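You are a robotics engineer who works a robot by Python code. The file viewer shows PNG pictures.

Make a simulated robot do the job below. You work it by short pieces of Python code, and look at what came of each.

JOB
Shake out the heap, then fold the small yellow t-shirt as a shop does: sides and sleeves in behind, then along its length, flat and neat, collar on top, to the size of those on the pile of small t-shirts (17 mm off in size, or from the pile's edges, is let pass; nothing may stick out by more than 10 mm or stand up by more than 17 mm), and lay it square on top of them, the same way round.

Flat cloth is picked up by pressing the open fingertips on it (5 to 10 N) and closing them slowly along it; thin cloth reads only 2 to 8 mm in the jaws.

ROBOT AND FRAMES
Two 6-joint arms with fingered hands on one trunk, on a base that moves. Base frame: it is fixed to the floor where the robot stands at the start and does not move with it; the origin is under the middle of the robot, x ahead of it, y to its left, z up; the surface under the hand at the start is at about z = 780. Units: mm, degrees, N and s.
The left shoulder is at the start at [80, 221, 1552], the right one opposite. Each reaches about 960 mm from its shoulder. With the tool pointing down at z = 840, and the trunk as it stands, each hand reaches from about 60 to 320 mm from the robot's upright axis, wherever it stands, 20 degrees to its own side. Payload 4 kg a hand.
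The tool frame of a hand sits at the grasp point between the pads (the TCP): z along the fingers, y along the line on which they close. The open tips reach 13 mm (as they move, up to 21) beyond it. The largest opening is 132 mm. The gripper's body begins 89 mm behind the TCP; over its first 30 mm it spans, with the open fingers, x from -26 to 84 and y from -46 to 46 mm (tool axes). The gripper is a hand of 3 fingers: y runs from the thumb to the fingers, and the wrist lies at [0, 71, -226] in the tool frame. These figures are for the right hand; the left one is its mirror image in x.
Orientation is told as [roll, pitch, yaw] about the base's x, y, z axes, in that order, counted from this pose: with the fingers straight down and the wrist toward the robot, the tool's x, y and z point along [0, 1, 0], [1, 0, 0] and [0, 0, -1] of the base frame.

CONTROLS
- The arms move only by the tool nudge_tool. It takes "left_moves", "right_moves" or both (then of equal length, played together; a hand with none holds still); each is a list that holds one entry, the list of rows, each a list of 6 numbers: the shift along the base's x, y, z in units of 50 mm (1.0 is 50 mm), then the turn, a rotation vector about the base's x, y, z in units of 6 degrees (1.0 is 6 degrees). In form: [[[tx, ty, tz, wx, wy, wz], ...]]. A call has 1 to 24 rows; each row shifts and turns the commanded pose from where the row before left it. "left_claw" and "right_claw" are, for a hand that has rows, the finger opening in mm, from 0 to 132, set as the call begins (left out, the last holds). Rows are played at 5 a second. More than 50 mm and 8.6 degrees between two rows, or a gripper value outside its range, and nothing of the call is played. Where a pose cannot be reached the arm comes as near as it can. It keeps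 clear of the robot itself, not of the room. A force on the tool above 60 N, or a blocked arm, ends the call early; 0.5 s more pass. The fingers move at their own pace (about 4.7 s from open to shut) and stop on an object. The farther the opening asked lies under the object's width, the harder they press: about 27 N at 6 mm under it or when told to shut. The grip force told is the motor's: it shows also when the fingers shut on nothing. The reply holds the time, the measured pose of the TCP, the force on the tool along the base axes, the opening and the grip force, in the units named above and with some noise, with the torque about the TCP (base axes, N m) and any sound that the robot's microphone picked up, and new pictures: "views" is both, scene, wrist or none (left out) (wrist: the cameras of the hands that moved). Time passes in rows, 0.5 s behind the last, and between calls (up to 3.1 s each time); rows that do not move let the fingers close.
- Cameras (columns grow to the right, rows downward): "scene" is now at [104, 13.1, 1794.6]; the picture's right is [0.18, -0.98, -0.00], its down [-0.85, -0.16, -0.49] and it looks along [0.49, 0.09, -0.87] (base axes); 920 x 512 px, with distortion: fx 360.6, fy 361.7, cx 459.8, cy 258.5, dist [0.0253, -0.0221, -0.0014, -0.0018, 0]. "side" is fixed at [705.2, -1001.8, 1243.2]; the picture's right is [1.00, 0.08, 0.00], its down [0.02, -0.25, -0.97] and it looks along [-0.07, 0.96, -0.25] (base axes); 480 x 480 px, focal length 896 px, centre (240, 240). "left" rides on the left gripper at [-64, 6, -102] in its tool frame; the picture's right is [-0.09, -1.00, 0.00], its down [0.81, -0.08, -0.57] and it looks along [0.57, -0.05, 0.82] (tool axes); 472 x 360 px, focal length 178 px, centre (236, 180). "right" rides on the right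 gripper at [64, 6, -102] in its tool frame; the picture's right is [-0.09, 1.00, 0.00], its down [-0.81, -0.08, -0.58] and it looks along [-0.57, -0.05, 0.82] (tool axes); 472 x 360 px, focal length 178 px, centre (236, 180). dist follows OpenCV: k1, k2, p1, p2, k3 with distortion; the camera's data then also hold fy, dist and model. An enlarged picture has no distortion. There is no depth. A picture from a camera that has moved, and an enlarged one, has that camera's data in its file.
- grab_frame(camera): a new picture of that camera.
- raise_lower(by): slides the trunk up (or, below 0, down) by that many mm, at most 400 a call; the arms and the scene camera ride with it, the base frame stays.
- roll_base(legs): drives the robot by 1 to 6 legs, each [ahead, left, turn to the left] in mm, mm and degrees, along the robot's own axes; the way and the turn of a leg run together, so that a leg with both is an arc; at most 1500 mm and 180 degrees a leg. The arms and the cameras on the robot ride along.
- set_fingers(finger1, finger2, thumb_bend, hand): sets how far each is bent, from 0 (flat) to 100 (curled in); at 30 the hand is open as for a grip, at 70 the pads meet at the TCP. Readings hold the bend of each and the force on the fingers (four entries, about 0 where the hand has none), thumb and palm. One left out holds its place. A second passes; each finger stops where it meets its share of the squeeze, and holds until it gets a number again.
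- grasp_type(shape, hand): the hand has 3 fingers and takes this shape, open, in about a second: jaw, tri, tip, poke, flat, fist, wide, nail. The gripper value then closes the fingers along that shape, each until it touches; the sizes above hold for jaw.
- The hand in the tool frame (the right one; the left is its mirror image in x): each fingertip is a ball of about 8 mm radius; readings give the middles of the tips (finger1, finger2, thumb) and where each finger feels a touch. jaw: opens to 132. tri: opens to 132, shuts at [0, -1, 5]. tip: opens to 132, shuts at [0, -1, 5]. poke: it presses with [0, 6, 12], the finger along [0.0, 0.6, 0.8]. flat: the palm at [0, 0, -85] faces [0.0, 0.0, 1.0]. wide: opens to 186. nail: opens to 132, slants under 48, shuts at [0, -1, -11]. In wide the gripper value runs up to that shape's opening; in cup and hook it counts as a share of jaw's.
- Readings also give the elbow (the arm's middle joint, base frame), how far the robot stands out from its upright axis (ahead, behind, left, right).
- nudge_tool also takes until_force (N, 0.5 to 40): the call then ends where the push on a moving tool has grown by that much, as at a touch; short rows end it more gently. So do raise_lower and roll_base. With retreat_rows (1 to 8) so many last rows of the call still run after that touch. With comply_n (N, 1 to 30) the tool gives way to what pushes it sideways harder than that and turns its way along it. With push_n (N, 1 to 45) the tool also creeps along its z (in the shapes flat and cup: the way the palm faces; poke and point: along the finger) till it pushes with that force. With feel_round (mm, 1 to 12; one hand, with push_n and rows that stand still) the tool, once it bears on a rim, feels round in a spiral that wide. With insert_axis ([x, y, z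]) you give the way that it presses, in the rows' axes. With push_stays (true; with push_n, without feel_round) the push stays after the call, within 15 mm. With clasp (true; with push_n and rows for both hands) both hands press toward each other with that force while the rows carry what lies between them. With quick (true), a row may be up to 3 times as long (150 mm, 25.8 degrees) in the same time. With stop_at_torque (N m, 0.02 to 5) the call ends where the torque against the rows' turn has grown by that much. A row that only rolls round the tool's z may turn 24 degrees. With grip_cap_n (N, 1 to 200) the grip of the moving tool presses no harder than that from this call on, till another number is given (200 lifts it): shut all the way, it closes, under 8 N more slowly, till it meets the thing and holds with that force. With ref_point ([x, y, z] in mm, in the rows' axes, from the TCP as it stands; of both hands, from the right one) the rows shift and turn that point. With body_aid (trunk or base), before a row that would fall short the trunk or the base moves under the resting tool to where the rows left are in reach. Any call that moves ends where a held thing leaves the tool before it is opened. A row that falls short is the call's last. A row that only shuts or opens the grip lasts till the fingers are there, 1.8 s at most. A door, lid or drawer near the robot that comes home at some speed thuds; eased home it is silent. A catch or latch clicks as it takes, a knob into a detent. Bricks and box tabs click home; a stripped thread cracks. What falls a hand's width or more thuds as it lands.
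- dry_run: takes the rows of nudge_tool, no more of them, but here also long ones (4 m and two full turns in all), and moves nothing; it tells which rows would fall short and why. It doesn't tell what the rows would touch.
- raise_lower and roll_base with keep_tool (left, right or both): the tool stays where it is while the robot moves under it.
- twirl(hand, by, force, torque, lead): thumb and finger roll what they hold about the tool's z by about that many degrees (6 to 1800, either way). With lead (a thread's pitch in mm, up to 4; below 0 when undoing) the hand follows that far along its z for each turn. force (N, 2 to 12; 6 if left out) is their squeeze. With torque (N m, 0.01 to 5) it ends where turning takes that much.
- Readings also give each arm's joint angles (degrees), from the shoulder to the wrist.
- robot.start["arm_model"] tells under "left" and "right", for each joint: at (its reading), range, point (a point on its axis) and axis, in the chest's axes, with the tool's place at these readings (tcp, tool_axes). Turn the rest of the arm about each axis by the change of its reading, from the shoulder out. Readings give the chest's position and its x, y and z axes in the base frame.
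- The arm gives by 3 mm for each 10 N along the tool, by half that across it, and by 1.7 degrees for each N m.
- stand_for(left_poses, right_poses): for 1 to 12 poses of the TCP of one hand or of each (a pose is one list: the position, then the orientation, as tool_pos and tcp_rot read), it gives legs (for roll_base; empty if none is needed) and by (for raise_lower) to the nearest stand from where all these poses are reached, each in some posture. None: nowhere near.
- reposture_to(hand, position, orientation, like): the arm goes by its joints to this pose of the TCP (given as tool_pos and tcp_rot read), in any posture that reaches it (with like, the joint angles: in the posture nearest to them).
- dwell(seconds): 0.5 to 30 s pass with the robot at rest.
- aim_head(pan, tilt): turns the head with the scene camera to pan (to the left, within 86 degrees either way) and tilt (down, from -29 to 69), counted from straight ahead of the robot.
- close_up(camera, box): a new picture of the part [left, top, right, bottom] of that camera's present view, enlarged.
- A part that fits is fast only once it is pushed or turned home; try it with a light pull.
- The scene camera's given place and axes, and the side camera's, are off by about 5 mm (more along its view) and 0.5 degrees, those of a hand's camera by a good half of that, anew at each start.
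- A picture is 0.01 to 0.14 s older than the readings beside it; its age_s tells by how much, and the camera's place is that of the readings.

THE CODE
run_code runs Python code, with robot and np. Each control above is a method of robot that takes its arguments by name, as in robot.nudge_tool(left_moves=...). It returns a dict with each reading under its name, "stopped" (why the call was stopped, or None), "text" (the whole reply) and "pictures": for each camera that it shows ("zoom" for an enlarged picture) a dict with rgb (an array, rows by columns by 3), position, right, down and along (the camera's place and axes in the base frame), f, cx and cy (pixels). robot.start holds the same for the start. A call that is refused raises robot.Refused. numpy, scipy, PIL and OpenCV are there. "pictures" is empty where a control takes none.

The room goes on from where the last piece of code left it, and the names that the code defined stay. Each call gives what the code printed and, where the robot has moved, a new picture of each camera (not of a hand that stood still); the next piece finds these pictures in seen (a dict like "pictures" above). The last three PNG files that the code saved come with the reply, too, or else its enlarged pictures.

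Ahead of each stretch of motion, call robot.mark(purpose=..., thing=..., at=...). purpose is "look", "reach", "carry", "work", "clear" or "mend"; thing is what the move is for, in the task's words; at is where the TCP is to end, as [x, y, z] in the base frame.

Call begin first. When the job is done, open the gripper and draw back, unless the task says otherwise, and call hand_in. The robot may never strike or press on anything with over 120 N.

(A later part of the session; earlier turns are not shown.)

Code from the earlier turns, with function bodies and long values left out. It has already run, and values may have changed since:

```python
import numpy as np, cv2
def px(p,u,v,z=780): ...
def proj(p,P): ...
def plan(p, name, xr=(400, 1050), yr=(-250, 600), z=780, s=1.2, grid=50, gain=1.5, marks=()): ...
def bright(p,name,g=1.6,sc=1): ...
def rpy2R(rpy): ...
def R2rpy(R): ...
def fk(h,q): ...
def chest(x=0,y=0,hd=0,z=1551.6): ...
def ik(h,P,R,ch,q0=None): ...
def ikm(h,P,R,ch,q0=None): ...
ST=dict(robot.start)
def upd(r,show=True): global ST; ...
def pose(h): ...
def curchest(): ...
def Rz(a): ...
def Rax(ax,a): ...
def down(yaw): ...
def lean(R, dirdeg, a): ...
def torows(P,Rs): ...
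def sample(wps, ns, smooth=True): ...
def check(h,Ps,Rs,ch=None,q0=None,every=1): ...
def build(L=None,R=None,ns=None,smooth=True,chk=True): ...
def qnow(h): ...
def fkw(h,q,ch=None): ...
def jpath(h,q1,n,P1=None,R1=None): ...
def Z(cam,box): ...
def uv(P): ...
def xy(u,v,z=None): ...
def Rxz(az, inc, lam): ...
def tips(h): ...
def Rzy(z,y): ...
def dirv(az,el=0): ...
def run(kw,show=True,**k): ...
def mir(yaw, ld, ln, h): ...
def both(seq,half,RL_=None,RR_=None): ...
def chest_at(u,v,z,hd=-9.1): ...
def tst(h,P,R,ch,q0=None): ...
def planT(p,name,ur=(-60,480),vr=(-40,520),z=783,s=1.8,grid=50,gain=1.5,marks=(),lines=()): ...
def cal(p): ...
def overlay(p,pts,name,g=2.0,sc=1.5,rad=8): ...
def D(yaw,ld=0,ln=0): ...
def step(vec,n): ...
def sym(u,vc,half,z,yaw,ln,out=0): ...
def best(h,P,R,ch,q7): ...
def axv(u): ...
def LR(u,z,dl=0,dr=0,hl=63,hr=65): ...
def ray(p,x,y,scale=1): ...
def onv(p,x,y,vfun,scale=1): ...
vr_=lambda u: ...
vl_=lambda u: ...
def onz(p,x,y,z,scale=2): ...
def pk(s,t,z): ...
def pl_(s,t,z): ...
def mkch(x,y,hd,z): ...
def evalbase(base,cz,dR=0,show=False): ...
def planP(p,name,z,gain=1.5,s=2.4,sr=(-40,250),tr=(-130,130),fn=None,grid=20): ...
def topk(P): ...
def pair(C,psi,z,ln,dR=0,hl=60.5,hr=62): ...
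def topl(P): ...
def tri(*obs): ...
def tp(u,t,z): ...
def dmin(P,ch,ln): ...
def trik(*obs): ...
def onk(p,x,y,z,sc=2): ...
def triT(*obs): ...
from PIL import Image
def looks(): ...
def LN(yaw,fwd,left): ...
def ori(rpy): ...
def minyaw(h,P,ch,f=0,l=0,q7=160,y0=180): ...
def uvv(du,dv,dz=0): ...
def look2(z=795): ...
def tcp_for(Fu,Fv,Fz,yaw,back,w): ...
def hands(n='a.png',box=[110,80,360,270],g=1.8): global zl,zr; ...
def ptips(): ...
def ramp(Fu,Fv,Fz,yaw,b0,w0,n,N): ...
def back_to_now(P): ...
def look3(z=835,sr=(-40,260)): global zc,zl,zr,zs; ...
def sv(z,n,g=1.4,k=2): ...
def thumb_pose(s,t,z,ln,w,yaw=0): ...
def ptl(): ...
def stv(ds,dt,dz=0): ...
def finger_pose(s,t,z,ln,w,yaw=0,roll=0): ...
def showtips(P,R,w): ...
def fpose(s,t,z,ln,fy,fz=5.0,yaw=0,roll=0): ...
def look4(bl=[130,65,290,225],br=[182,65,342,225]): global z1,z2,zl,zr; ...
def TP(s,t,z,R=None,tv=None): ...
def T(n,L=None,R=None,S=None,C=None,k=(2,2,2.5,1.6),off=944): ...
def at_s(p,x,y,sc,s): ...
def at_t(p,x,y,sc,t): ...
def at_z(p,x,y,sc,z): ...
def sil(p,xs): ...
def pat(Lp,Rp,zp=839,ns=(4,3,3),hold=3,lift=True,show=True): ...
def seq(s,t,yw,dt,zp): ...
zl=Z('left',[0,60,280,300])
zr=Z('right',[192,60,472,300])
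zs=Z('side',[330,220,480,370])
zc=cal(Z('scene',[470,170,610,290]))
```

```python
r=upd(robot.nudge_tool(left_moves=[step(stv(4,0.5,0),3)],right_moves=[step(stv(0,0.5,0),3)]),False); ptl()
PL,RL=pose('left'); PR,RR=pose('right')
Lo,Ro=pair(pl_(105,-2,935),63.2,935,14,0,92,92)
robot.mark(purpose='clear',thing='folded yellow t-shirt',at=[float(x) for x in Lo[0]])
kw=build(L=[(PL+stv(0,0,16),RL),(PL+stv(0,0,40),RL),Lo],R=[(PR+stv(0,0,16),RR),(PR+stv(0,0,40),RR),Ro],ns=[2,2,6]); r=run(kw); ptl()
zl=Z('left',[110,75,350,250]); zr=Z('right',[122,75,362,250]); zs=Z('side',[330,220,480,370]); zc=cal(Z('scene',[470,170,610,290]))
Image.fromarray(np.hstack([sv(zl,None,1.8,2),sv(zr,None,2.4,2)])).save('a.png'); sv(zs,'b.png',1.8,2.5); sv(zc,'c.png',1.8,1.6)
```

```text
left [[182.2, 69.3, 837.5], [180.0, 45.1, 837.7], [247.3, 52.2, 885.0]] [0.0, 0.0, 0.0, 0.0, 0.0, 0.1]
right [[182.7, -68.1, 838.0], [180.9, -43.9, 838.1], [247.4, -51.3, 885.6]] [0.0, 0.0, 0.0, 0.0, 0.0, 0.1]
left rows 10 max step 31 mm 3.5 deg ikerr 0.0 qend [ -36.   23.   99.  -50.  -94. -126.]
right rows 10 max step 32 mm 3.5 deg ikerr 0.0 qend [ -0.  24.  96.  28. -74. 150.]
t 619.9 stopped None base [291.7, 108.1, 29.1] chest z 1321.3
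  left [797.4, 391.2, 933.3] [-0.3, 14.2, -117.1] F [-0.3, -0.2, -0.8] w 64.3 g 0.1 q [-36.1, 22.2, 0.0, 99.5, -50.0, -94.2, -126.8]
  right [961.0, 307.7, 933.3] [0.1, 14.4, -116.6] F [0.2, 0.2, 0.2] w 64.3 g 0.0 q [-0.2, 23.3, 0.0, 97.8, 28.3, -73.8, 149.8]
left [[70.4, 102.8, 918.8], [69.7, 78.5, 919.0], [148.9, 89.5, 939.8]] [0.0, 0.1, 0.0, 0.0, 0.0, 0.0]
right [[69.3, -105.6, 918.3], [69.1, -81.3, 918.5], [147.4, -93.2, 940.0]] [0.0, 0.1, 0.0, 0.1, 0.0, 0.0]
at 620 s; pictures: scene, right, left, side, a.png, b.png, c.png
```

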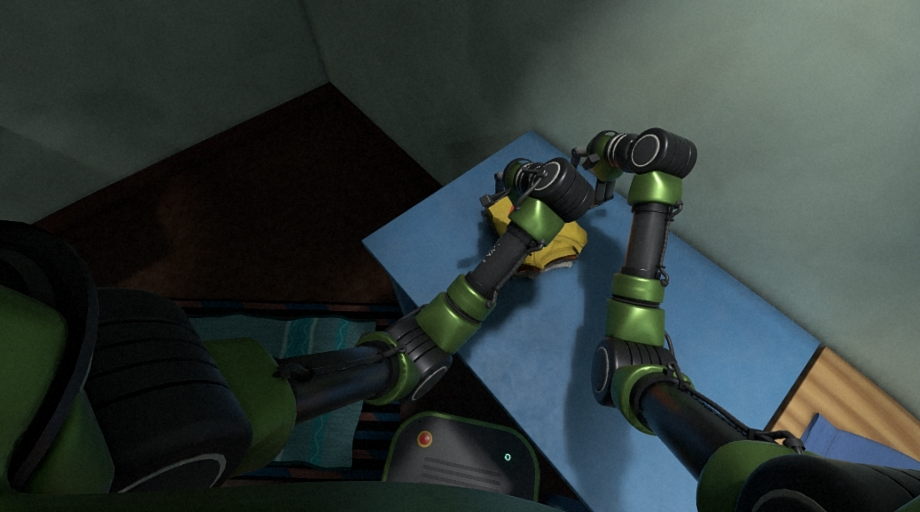

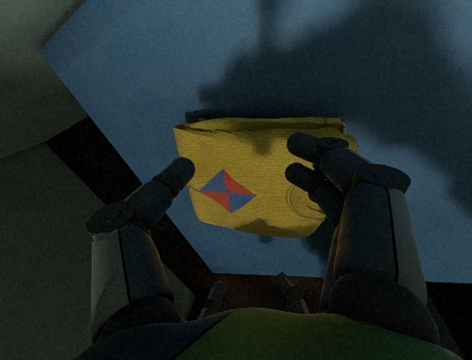

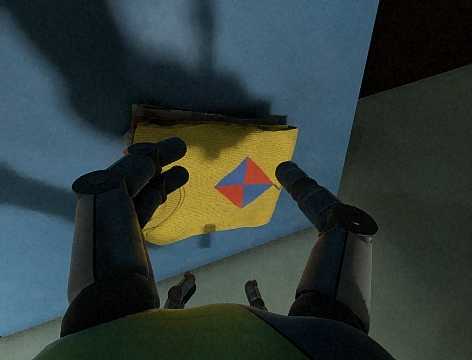

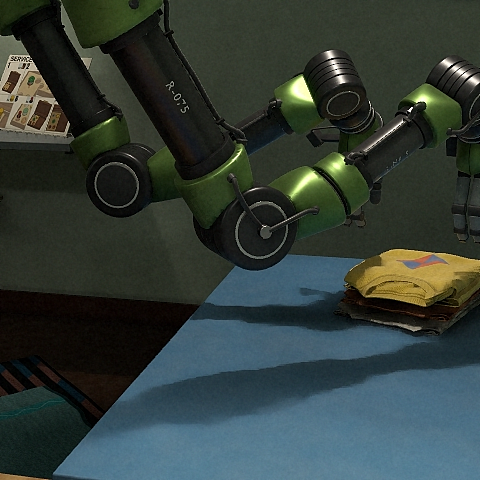

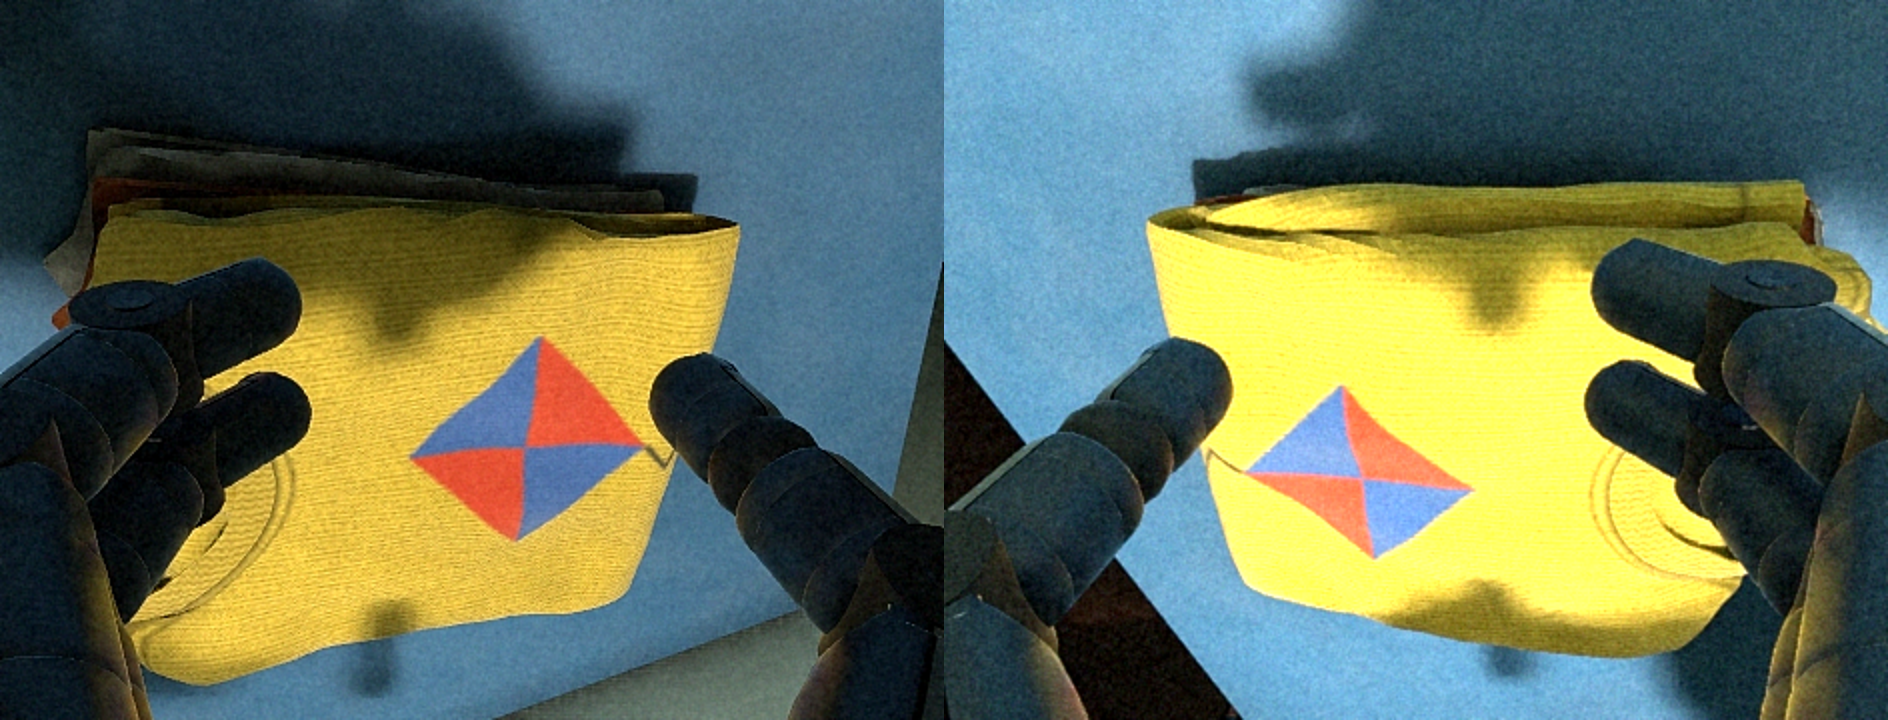

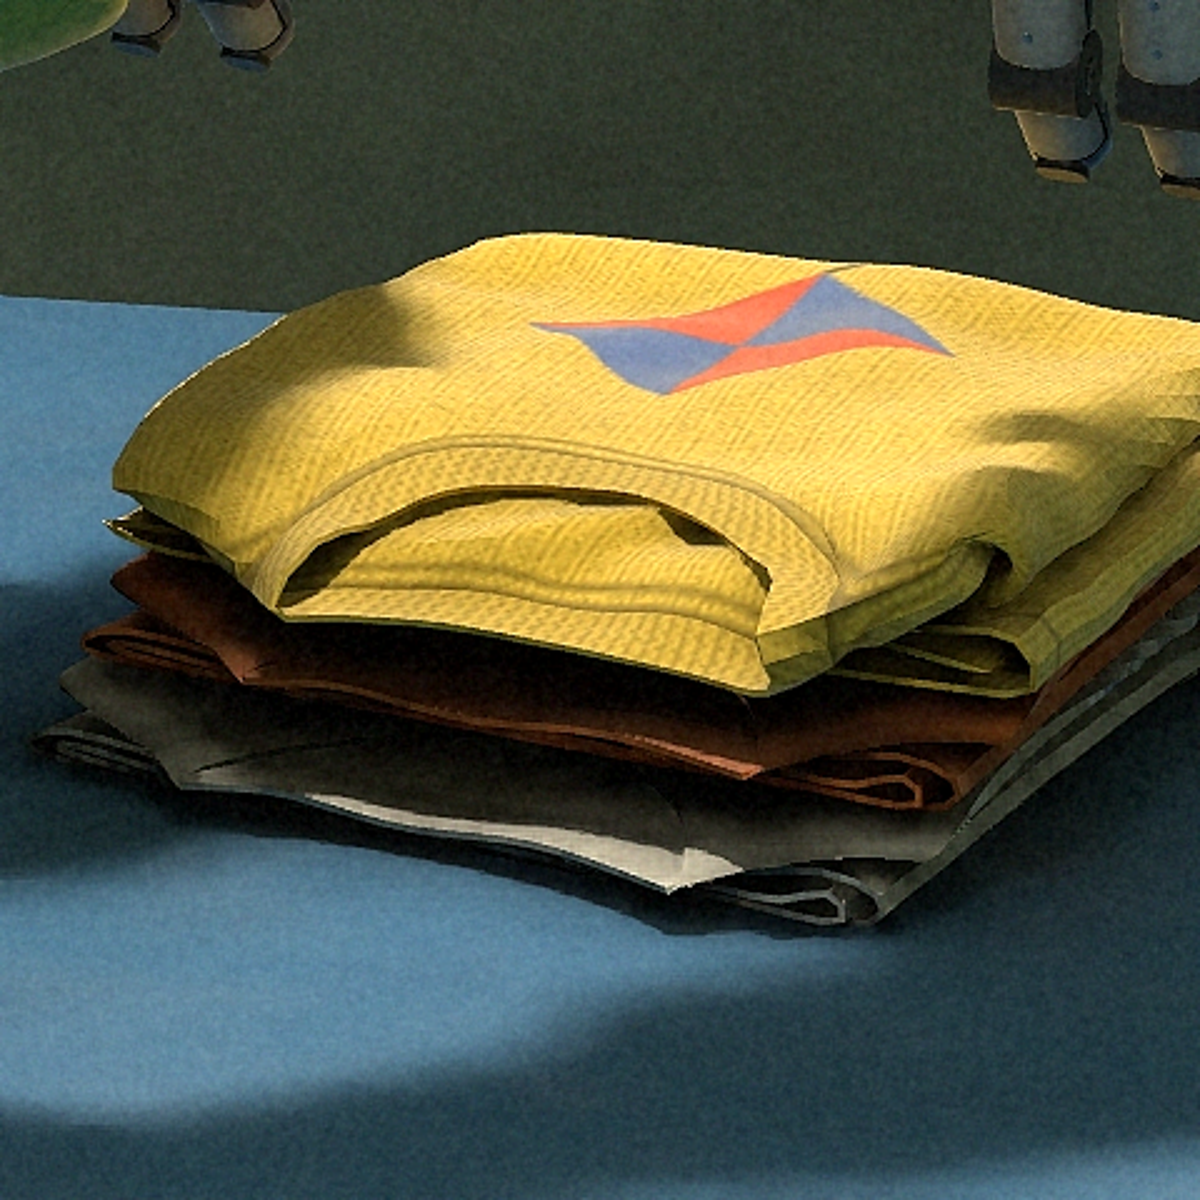

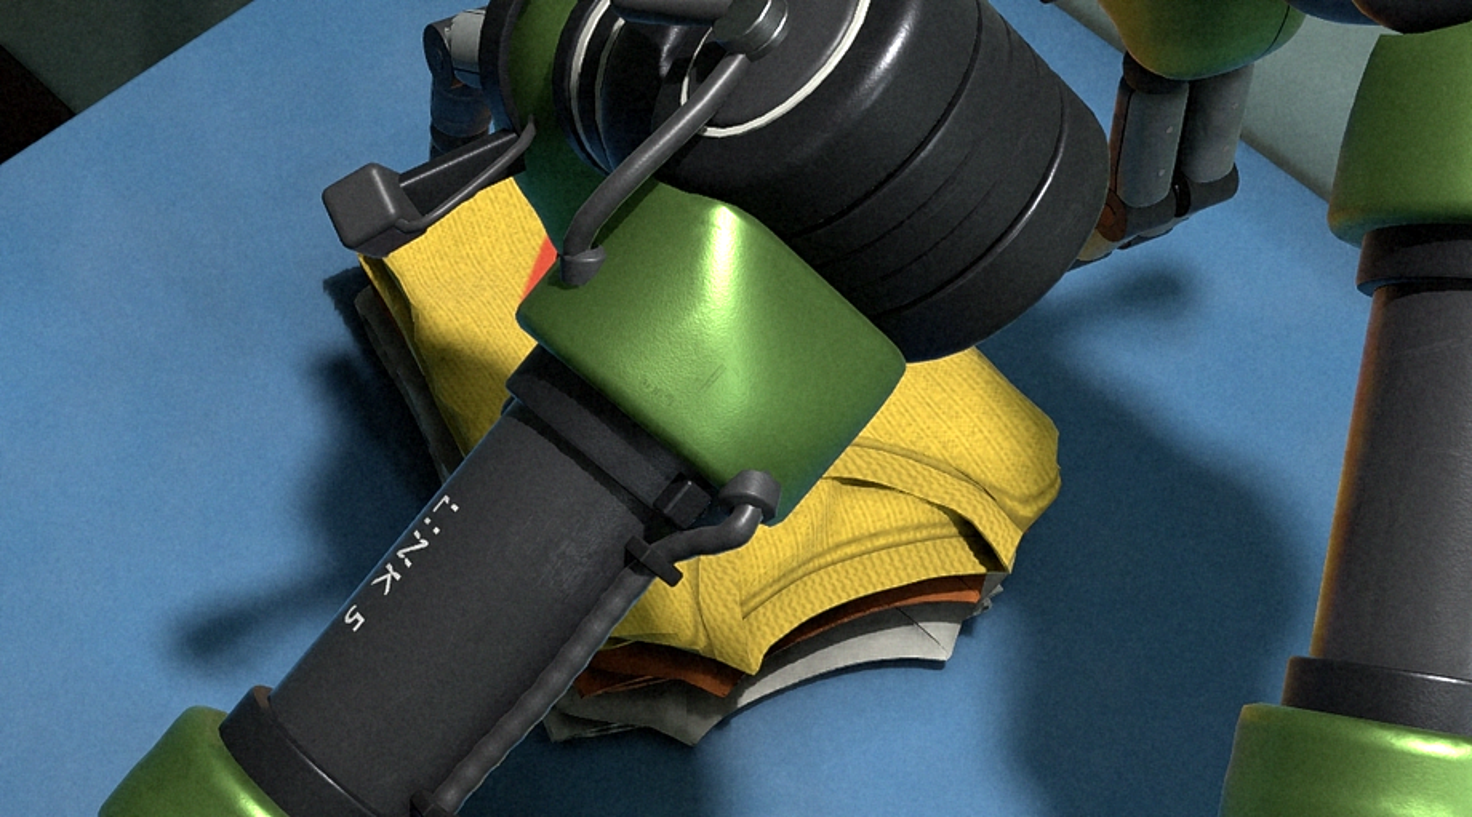

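```python
T('kite near',L=(411,457),R=(1474,490),S=(665,395))
T('kite centre',L=(526,448),R=(1364,480),S=(740,345))
T('kite left',L=(542,337),R=(1375,559),S=(531,324))
T('kite right',L=(517,542),R=(1343,385),S=(951,355))
T('kite far',L=(643,446),R=(1244,472),S=(826,274))
T('neckL',S=(280,615),C=(754,674)); T('neckR',S=(768,692),C=(1009,571))
T('hemR',R=(1803,184),S=(1030,668)); T('hemL',L=(110,208),S=(105,523))
T('shoulderR',R=(1793,224),S=(1005,555),C=(1057,432))
T('shoulderL',L=(108,218),S=(113,487))
T('collar front',S=(640,495),C=(835,478))
print('fold',[at_z(zl,x,y,2,840).tolist() for x,y in[(740,226),(720,330),(670,470),(630,590)]],[at_z(zr,x-944,y,2,840).tolist() for x,y in[(1147,222),(1168,330),(1210,470),(1245,580)]])
print('ridge',[at_s(zs,x,y,2.5,200).tolist() for x,y in[(530,234),(700,245),(900,266),(1190,317)]])
print('left edge',[at_t(zs,x,y,2.5,86).tolist() for x,y in[(480,241),(385,283),(290,315),(200,372),(140,425)]])
print('right bottom edge',[at_z(zr,x-944,y,2,828).tolist() for x,y in[(1250,197),(1380,183),(1550,187),(1790,181)]])
print('right top edge',[at_z(zr,x-944,y,2,843).tolist() for x,y in[(1250,232),(1390,232),(1550,233),(1700,225),(1790,223)]])
print('left top edge',[at_z(zl,x,y,2,841).tolist() for x,y in[(680,236),(540,214),(400,206),(250,222),(130,212)]])
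print('left bottom edge',[at_z(zl,x,y,2,828).tolist() for x,y in[(680,213),(540,207),(300,200),(130,200)]])
a=planP(zl,None,836,gain=2.0,s=3.4,sr=(-30,240),tr=(-10,120),fn=pl_,grid=10); b=planP(zr,None,836,gain=2.6,s=3.4,sr=(-30,240),tr=(-120,10),fn=pl_,grid=10)
Image.fromarray(np.hstack([a,b])).save('a.png')
```

```text
kite near [108.9   7.3 844.3] [1.3, 2.5, 2.5]
kite centre [149.9   7.2 844.4] [1.4, 2.3, 2.5]
kite left [150.7  51.  842.3] [1.0, 2.6, 2.6]
kite right [150.6 -36.  848.2] [2.0, 2.7, 2.9]
kite far [195.4   5.6 848. ] [2.7, 2.6, 3.0]
neckL [ -4.3  40.7 827.3] [1.2, 1.2]
neckR [ -7.1 -55.7 831.1] [0.5, 0.5]
hemR [ 24.6 -94.7 832. ] [2.2, 2.2]
hemL [ 28.6  88.8 829.2] [1.4, 1.4]
shoulderR [ 27.7 -89.6 850.3] [3.9, 4.1, 1.5]
shoulderL [ 29.5  88.2 836.2] [1.0, 1.0]
collar front [ 41.9 -12.1 847.5] [0.3, 0.3]
fold [[211.6, 87.0, 840.0], [215.7, 50.2, 840.0], [212.3, -11.7, 840.0], [209.9, -80.8, 840.0]] [[212.0, -90.6, 840.0], [216.4, -52.3, 840.0], [216.6, 10.4, 840.0], [215.9, 74.1, 840.0]]
ridge [[200.0, 72.6, 848.9], [200.0, 35.4, 851.8], [200.0, -7.3, 853.4], [200.0, -67.3, 851.4]]
left edge [[206.0, 86.0, 844.1], [154.2, 86.0, 847.2], [105.2, 86.0, 852.3], [61.6, 86.0, 851.3], [34.0, 86.0, 847.7]]
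right bottom edge [[180.8, -94.4, 828.0], [137.6, -98.0, 828.0], [88.1, -96.0, 828.0], [27.4, -96.6, 828.0]]
right top edge [[175.4, -88.5, 843.0], [131.5, -88.5, 843.0], [86.7, -88.2, 843.0], [49.4, -90.4, 843.0], [28.8, -90.8, 843.0]]
left top edge [[190.7, 84.2, 841.0], [144.2, 90.7, 841.0], [103.8, 92.6, 841.0], [64.6, 88.0, 841.0], [36.3, 90.4, 841.0]]
left bottom edge [[196.5, 87.0, 828.0], [148.5, 88.5, 828.0], [77.6, 89.8, 828.0], [34.2, 89.3, 828.0]]
at 620 s; pictures: a.png
```

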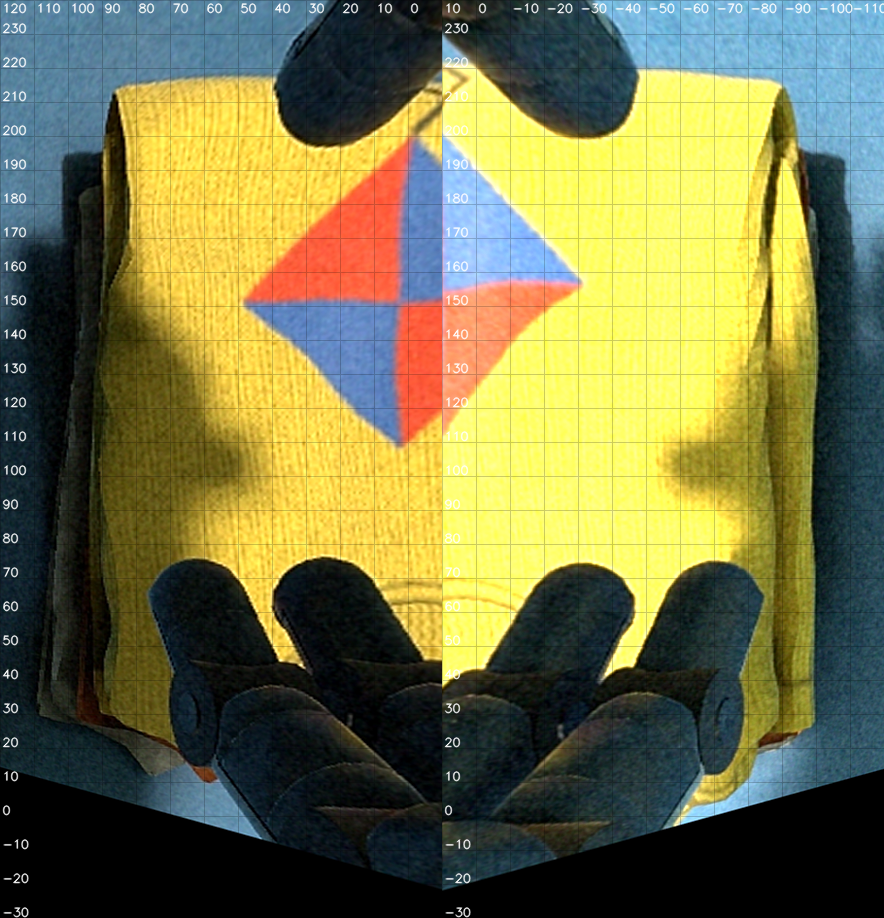

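```python
def LP(t,z,s=132): return fpose(s,t,z,24,24,5,yaw=-28)
def RP(t,z,s=156):
    P,R=fpose(s,t,z,33,40,5,yaw=0,roll=20); return P,R
print(showtips(*LP(-48,840),32),showtips(*RP(-122,825),64))
Lh=LP(-46,874); Rh=RP(-126,868)
kw=build(L=[Lh,LP(-48,840),LP(-56,840)],R=[Rh,RP(-122,825),RP(-114,825)],ns=[8,5,4])
print(robot.dry_run(**kw)['text'])
```

```text
[[126.4, -58.6, 840.0], [137.6, -37.4, 840.0], [170.4, -68.4, 860.4]] [[156.0, -133.3, 820.9], [156.0, -110.7, 829.1], [222.5, -137.2, 866.7]]
left rows 17 max step 30 mm 3.7 deg ikerr 0.0 qend [ -36.   33.   65.  -49.  -53. -123.]
right rows 17 max step 18 mm 3.4 deg ikerr 0.0 qend [  5.  31.  61.  67. -48. 128.]
every row is in reach
left fingertips at the last pose, as now bent (base frame): [[920.0, 348.0, 834.0], [934.0, 329.0, 834.0], [987.0, 381.0, 868.0]]
right fingertips at the last pose, as now bent (base frame): [[1011.0, 338.0, 821.0], [991.0, 348.0, 829.0], [1046.0, 396.0, 867.0]]
at 620 s; pictures: scene, side
```

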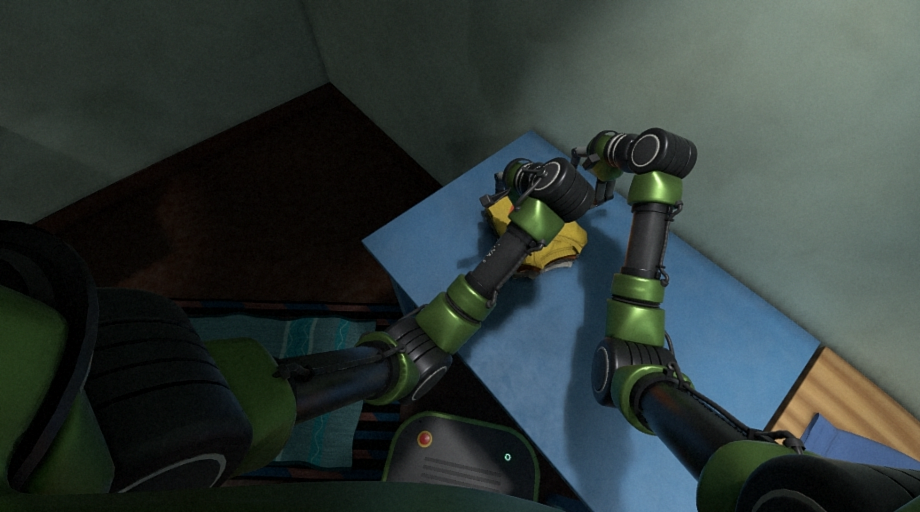

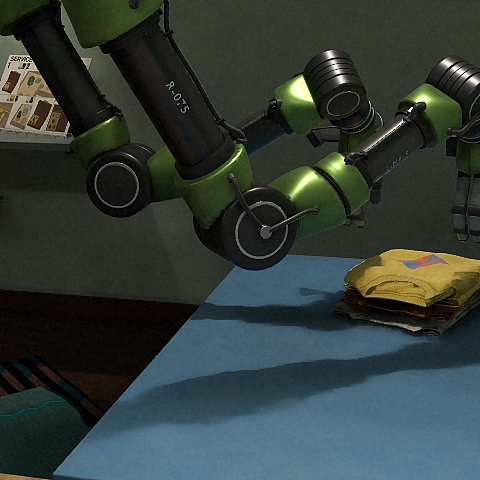

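```python
p=cal(robot.grab_frame(camera='scene')['pictures']['scene'])
def bz(p,x,y,z):
    o,d=ray(p,x,y,1); return o+d*(z-o[2])/d[2]
print([np.round(bz(p,x,y,780)).tolist() for x,y in[(532,131),(700,255),(820,345)]])
P,R=RP(-126,825)
for v in([84,0,-102],[90,40,-120],[0,-46,4],[28,-60,-50],[50,71,-226]): print(v,np.round(P+R@np.array(v,float)))
```

```text
[[1201.0, 567.0, 780.0], [1100.0, -5.0, 780.0], [1045.0, -295.0, 780.0]]
[84, 0, -102] [1106.  262.  901.]
[90, 40, -120] [1089.  222.  893.]
[0, -46, 4] [1059.  394.  870.]
[28, -60, -50] [1091.  358.  910.]
[50, 71, -226] [1040.  153.  974.]
at 620 s; pictures: none, as the robot has not moved
```

```python
def LP(t,z,s=132): return fpose(s,t,z,24,26,5,yaw=-28)
def RP(t,z,s=156): return fpose(s,t,z,33,40,5,yaw=0,roll=15)
robot.mark(purpose='work',thing='right edge of the folded yellow t-shirt',at=[float(x) for x in LP(-54,840)[0]])
kw=build(L=[LP(-44,874)],R=[RP(-126,862)],ns=[8]); r=run(kw,left_claw=32,show=False)
kw=build(L=[LP(-46,852),LP(-46,839.5)],R=[RP(-124,838),RP(-122,826)],ns=[3,3]); r=run(kw,left_claw=36); ptl()
zl=Z('left',[100,80,340,260]); zr=Z('right',[190,80,430,260]); zs=Z('side',[390,220,480,330])
Image.fromarray(np.hstack([sv(zl,None,2,2),sv(zr,None,2.6,2)])).save('a.png'); sv(zs,'b.png',2,2)
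```

```text
left rows 8 max step 20 mm 3.7 deg ikerr 0.0 qend [ -35.   31.   73.  -45.  -57. -130.]
right rows 8 max step 13 mm 3.0 deg ikerr 0.0 qend [  5.  30.  69.  60. -50. 133.]
left rows 6 max step 9 mm 0.1 deg ikerr 0.0 qend [ -35.   31.   67.  -48.  -53. -125.]
right rows 6 max step 10 mm 0.1 deg ikerr 0.0 qend [  5.  30.  63.  64. -47. 126.]
t 623.9 stopped None base [291.7, 108.1, 29.1] chest z 1321.3
  left [947.7, 364.5, 855.4] [0.2, 23.9, -145.0] F [-0.7, -0.3, 1.1] w 35.2 g 0.1 q [-35.6, 30.3, 0.0, 69.0, -47.7, -53.5, -125.5]
  right [1029.3, 364.1, 851.1] [-17.8, 31.8, -126.4] F [1.0, 0.1, 0.5] w 64.3 g 0.0 q [4.7, 29.2, 0.0, 64.8, 63.5, -47.5, 127.1]
left [[138.9, -35.6, 840.3], [126.9, -56.6, 840.6], [174.3, -67.9, 862.9]] [0.0, 0.0, 0.0, 0.0, 0.0, 0.0]
right [[157.1, -133.8, 822.7], [157.0, -110.4, 829.1], [224.2, -134.0, 869.8]] [0.0, 0.0, 0.1, 0.1, 0.1, 0.0]
at 624 s; pictures: scene, right, left, side, a.png, b.png
```

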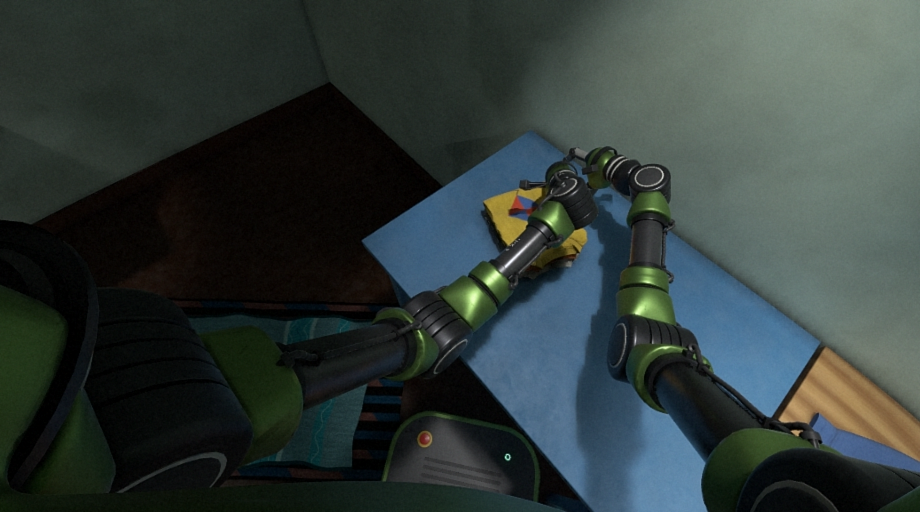

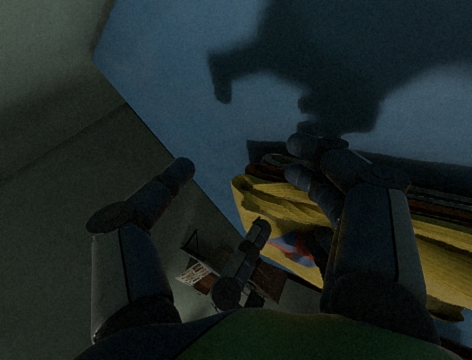

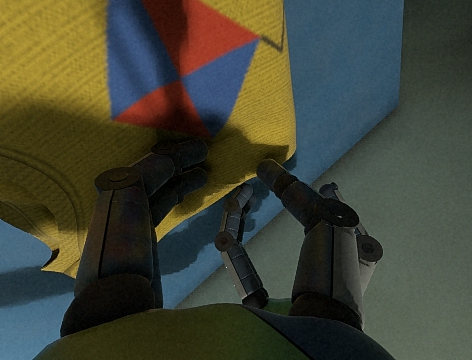

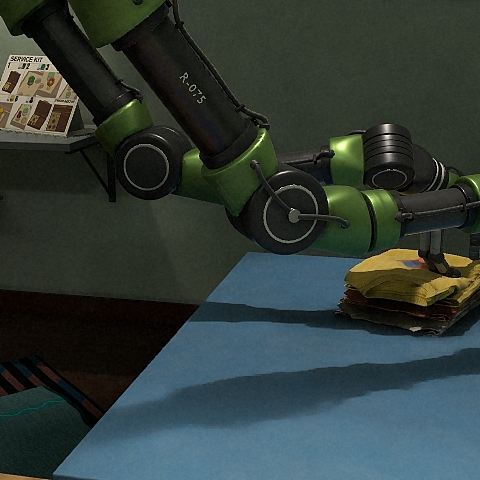

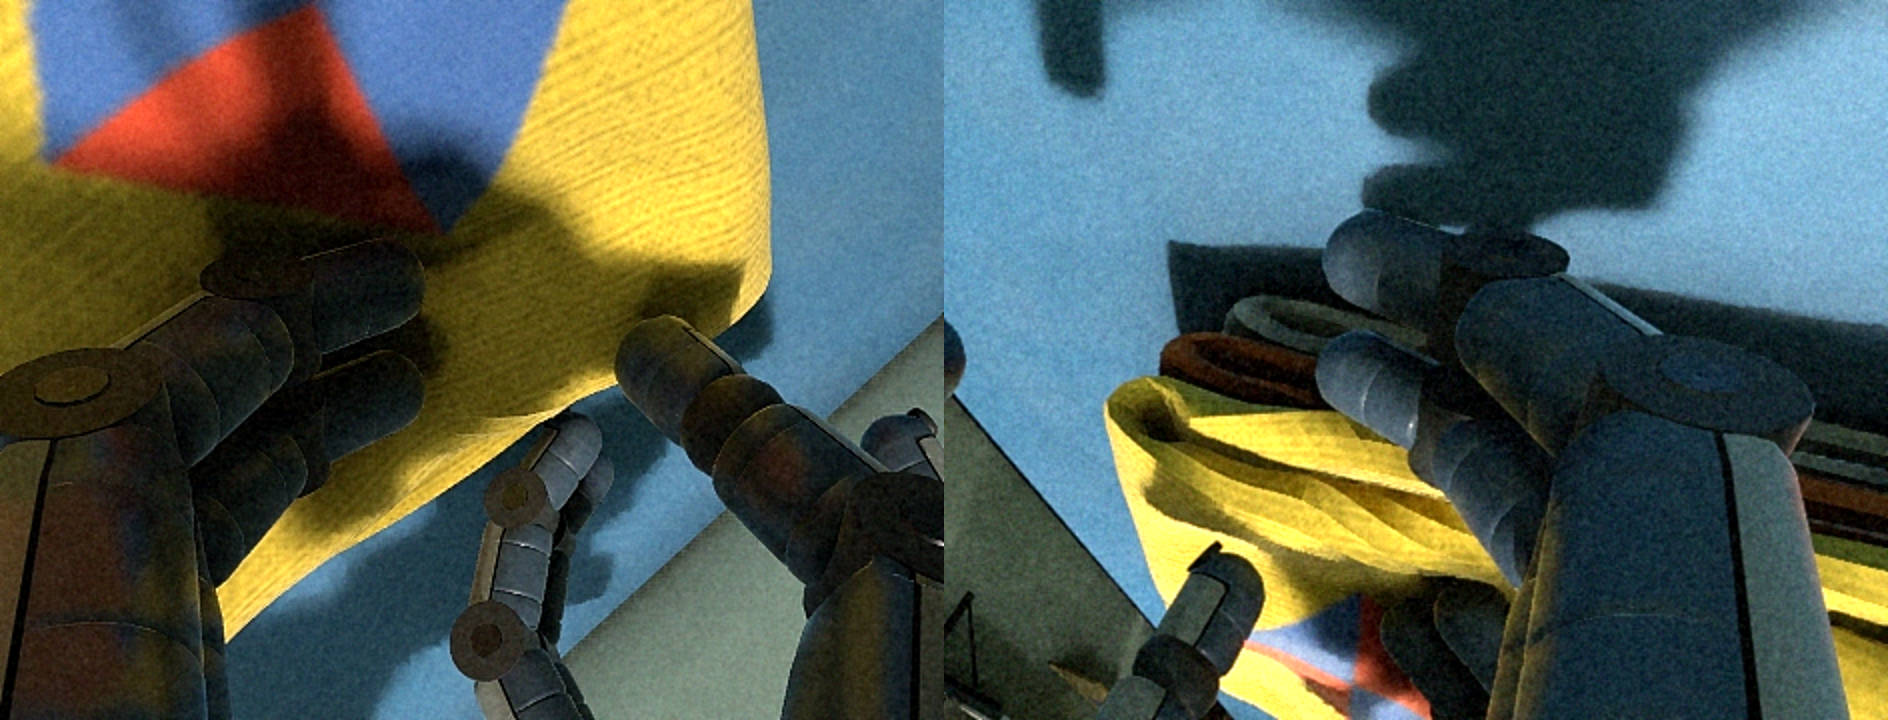

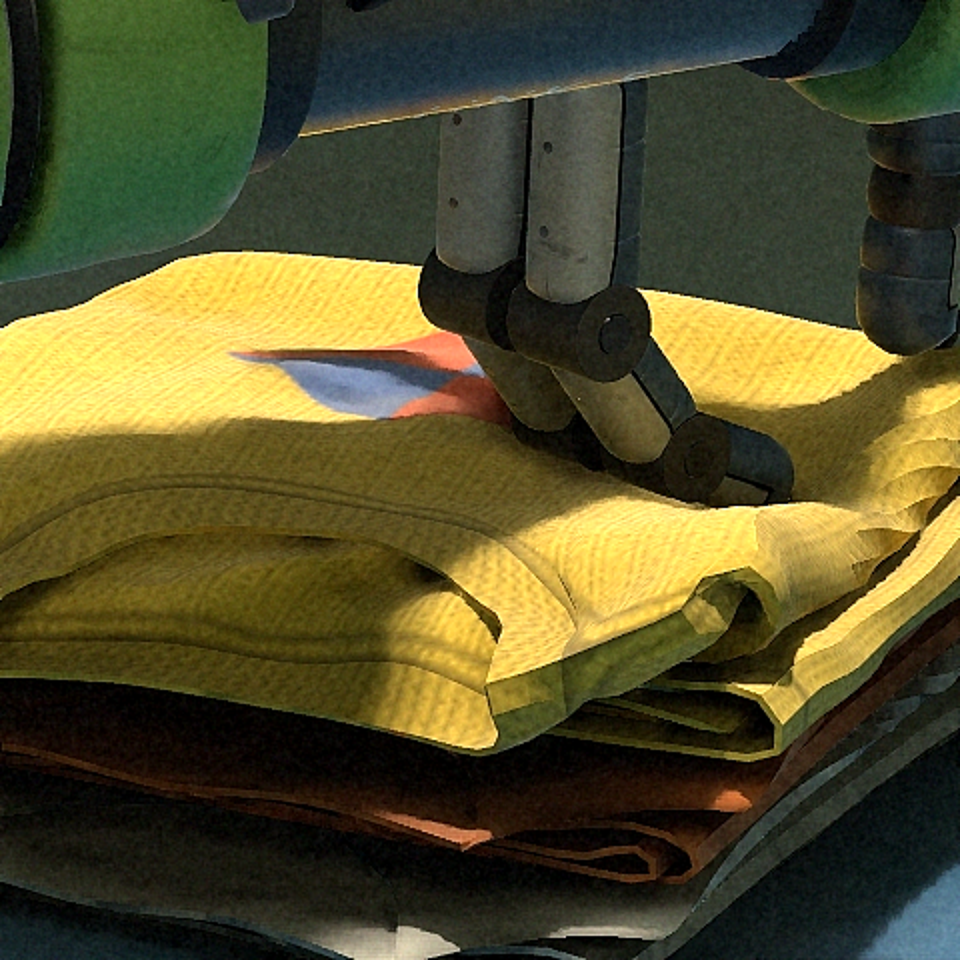

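```python
r=upd(robot.nudge_tool(left_moves=[[[0.]*6]*2+step(stv(0,-8,0),4)],right_moves=[step(stv(-6,4,0),2)+step(stv(0,5.5,0),4)])); ptl()
zl=Z('left',[100,80,340,260]); zr=Z('right',[190,80,430,260]); zs=Z('side',[390,220,480,330])
Image.fromarray(np.hstack([sv(zl,None,2,2),sv(zr,None,2.6,2)])).save('a.png'); sv(zs,'b.png',2,2)
```

```text
t 625.6 stopped None base [291.7, 108.1, 29.1] chest z 1321.3
  left [953.7, 361.2, 854.8] [0.0, 23.8, -145.1] F [-1.0, 1.6, 2.8] w 35.2 g 0.0 q [-35.8, 31.6, 0.0, 66.9, -48.3, -53.2, -124.6]
  right [1017.7, 362.6, 851.2] [-17.7, 31.8, -126.4] F [1.0, 0.5, 0.5] w 64.3 g 0.1 q [4.4, 27.1, 0.0, 68.2, 62.3, -47.8, 128.8]
left [[137.3, -42.0, 839.4], [126.2, -63.1, 839.7], [174.1, -74.7, 862.3]] [0.0, 0.0, 0.1, 0.1, 0.0, 0.1]
right [[150.5, -124.1, 822.8], [150.5, -100.7, 829.2], [217.6, -124.3, 869.9]] [0.0, 0.0, 0.1, 0.0, 0.0, 0.0]
at 626 s; pictures: scene, right, left, side, a.png, b.png
```

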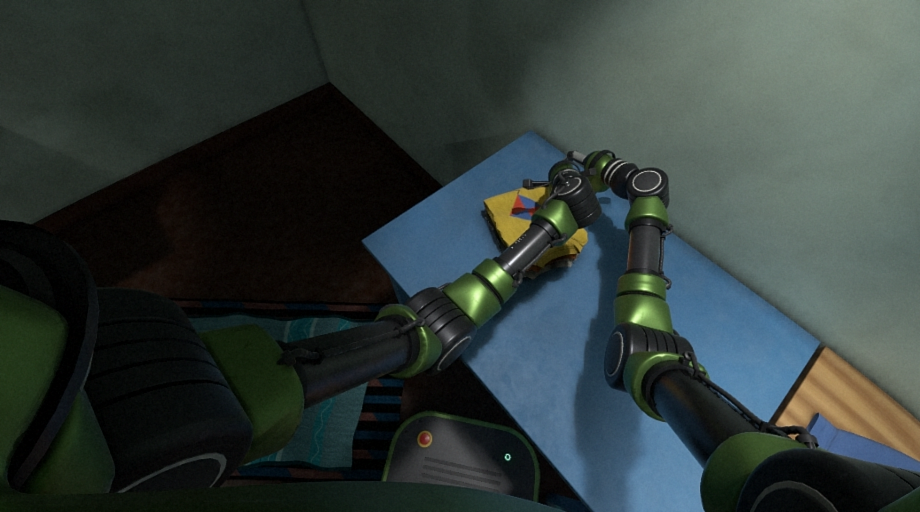

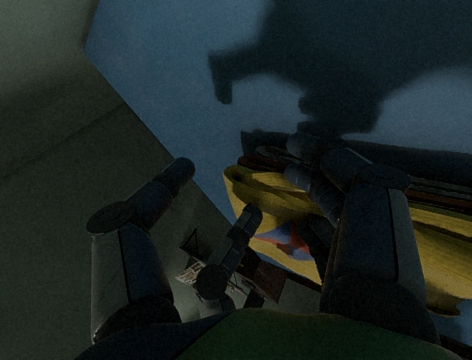

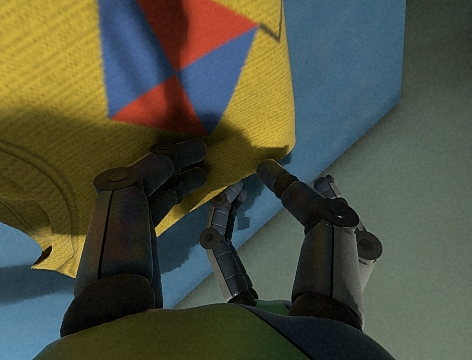

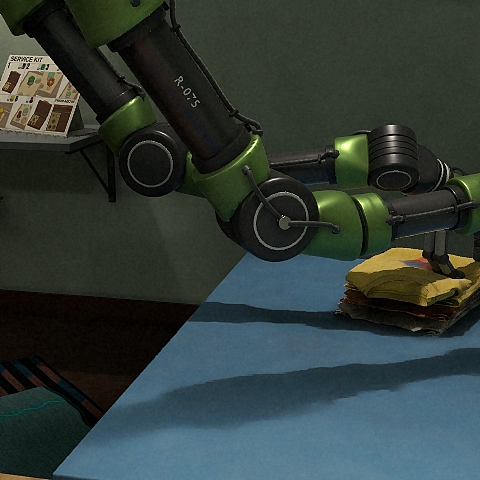

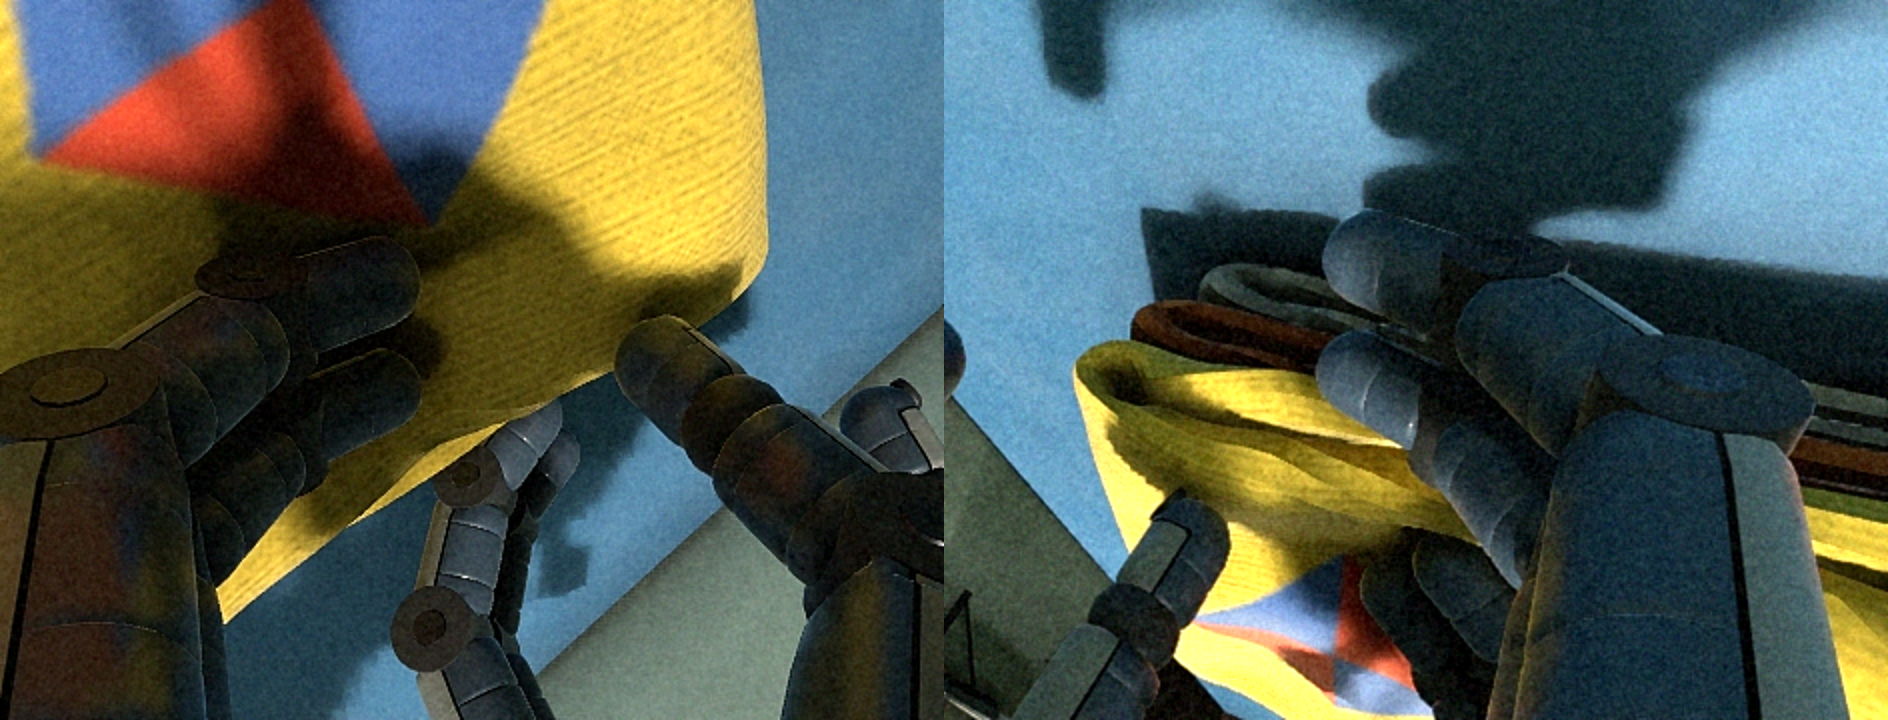

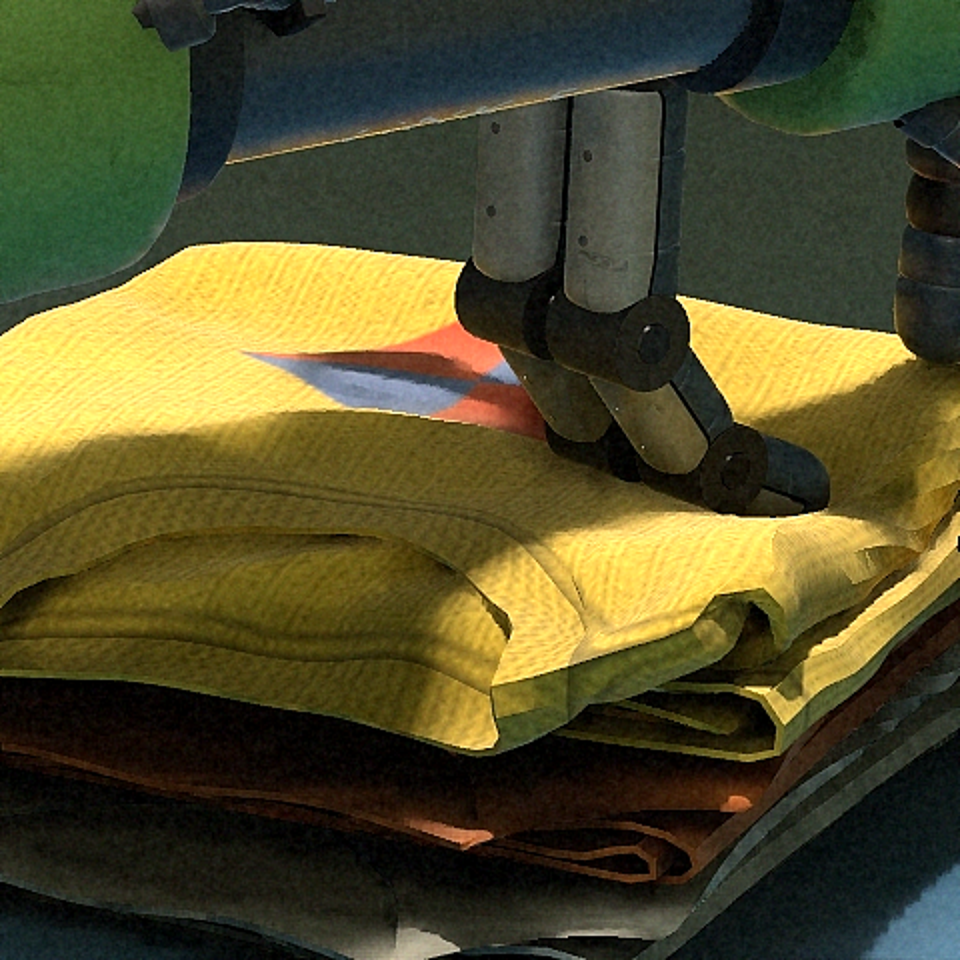

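```python
PL,RL=pose('left'); PR,RR=pose('right')
Lo,Ro=pair(pl_(105,-2,935),63.2,935,14,0,92,92)
robot.mark(purpose='clear',thing='folded yellow t-shirt',at=[float(x) for x in Lo[0]])
kw=build(L=[(PL+stv(0,0,18),RL),(PL+stv(0,6,38),RL),(PL+stv(-6,40,60),RL),Lo],R=[(PR,RR),(PR+stv(0,-12,2),RR),(PR+stv(-4,-12,46),RR),Ro],ns=[2,2,3,5]); r=run(kw); ptl()
zl=Z('left',[110,75,350,250]); zr=Z('right',[122,75,362,250]); zs=Z('side',[330,220,480,370]); zc=cal(Z('scene',[470,170,610,290]))
Image.fromarray(np.hstack([sv(zl,None,1.8,2),sv(zr,None,2.4,2)])).save('a.png'); sv(zs,'b.png',1.8,2.5)
a=planP(zl,None,836,gain=2.0,s=3.4,sr=(-30,240),tr=(-10,120),fn=pl_,grid=10); b=planP(zr,None,836,gain=2.6,s=3.4,sr=(-30,240),tr=(-120,10),fn=pl_,grid=10)
Image.fromarray(np.hstack([a,b])).save('c.png')
```

```text
left rows 12 max step 31 mm 6.0 deg ikerr 0.0 qend [ -36.   23.   99.  -50.  -94. -126.]
right rows 12 max step 25 mm 4.8 deg ikerr 0.0 qend [ -0.  24.  96.  28. -74. 150.]
t 629.3 stopped None base [291.7, 108.1, 29.1] chest z 1321.3
  left [797.8, 388.8, 934.7] [0.0, 14.1, -116.4] F [-0.3, 0.0, -1.0] w 34.9 g 0.0 q [-36.3, 22.5, 0.0, 99.4, -50.3, -94.7, -126.3]
  right [961.2, 306.1, 934.1] [0.0, 14.1, -116.8] F [0.7, 0.1, 0.2] w 64.3 g 0.1 q [-0.1, 23.5, 0.0, 97.8, 28.1, -74.3, 150.1]
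left [[81.1, 100.4, 923.2], [81.6, 76.6, 923.5], [132.2, 89.3, 937.7]] [0.1, 0.1, 0.1, 0.0, 0.0, 0.1]
right [[67.8, -106.4, 919.3], [67.7, -82.1, 919.5], [146.1, -94.3, 940.6]] [0.1, 0.0, 0.0, 0.0, 0.0, 0.0]
at 629 s; pictures: scene, right, left, side, a.png, b.png, c.png
```

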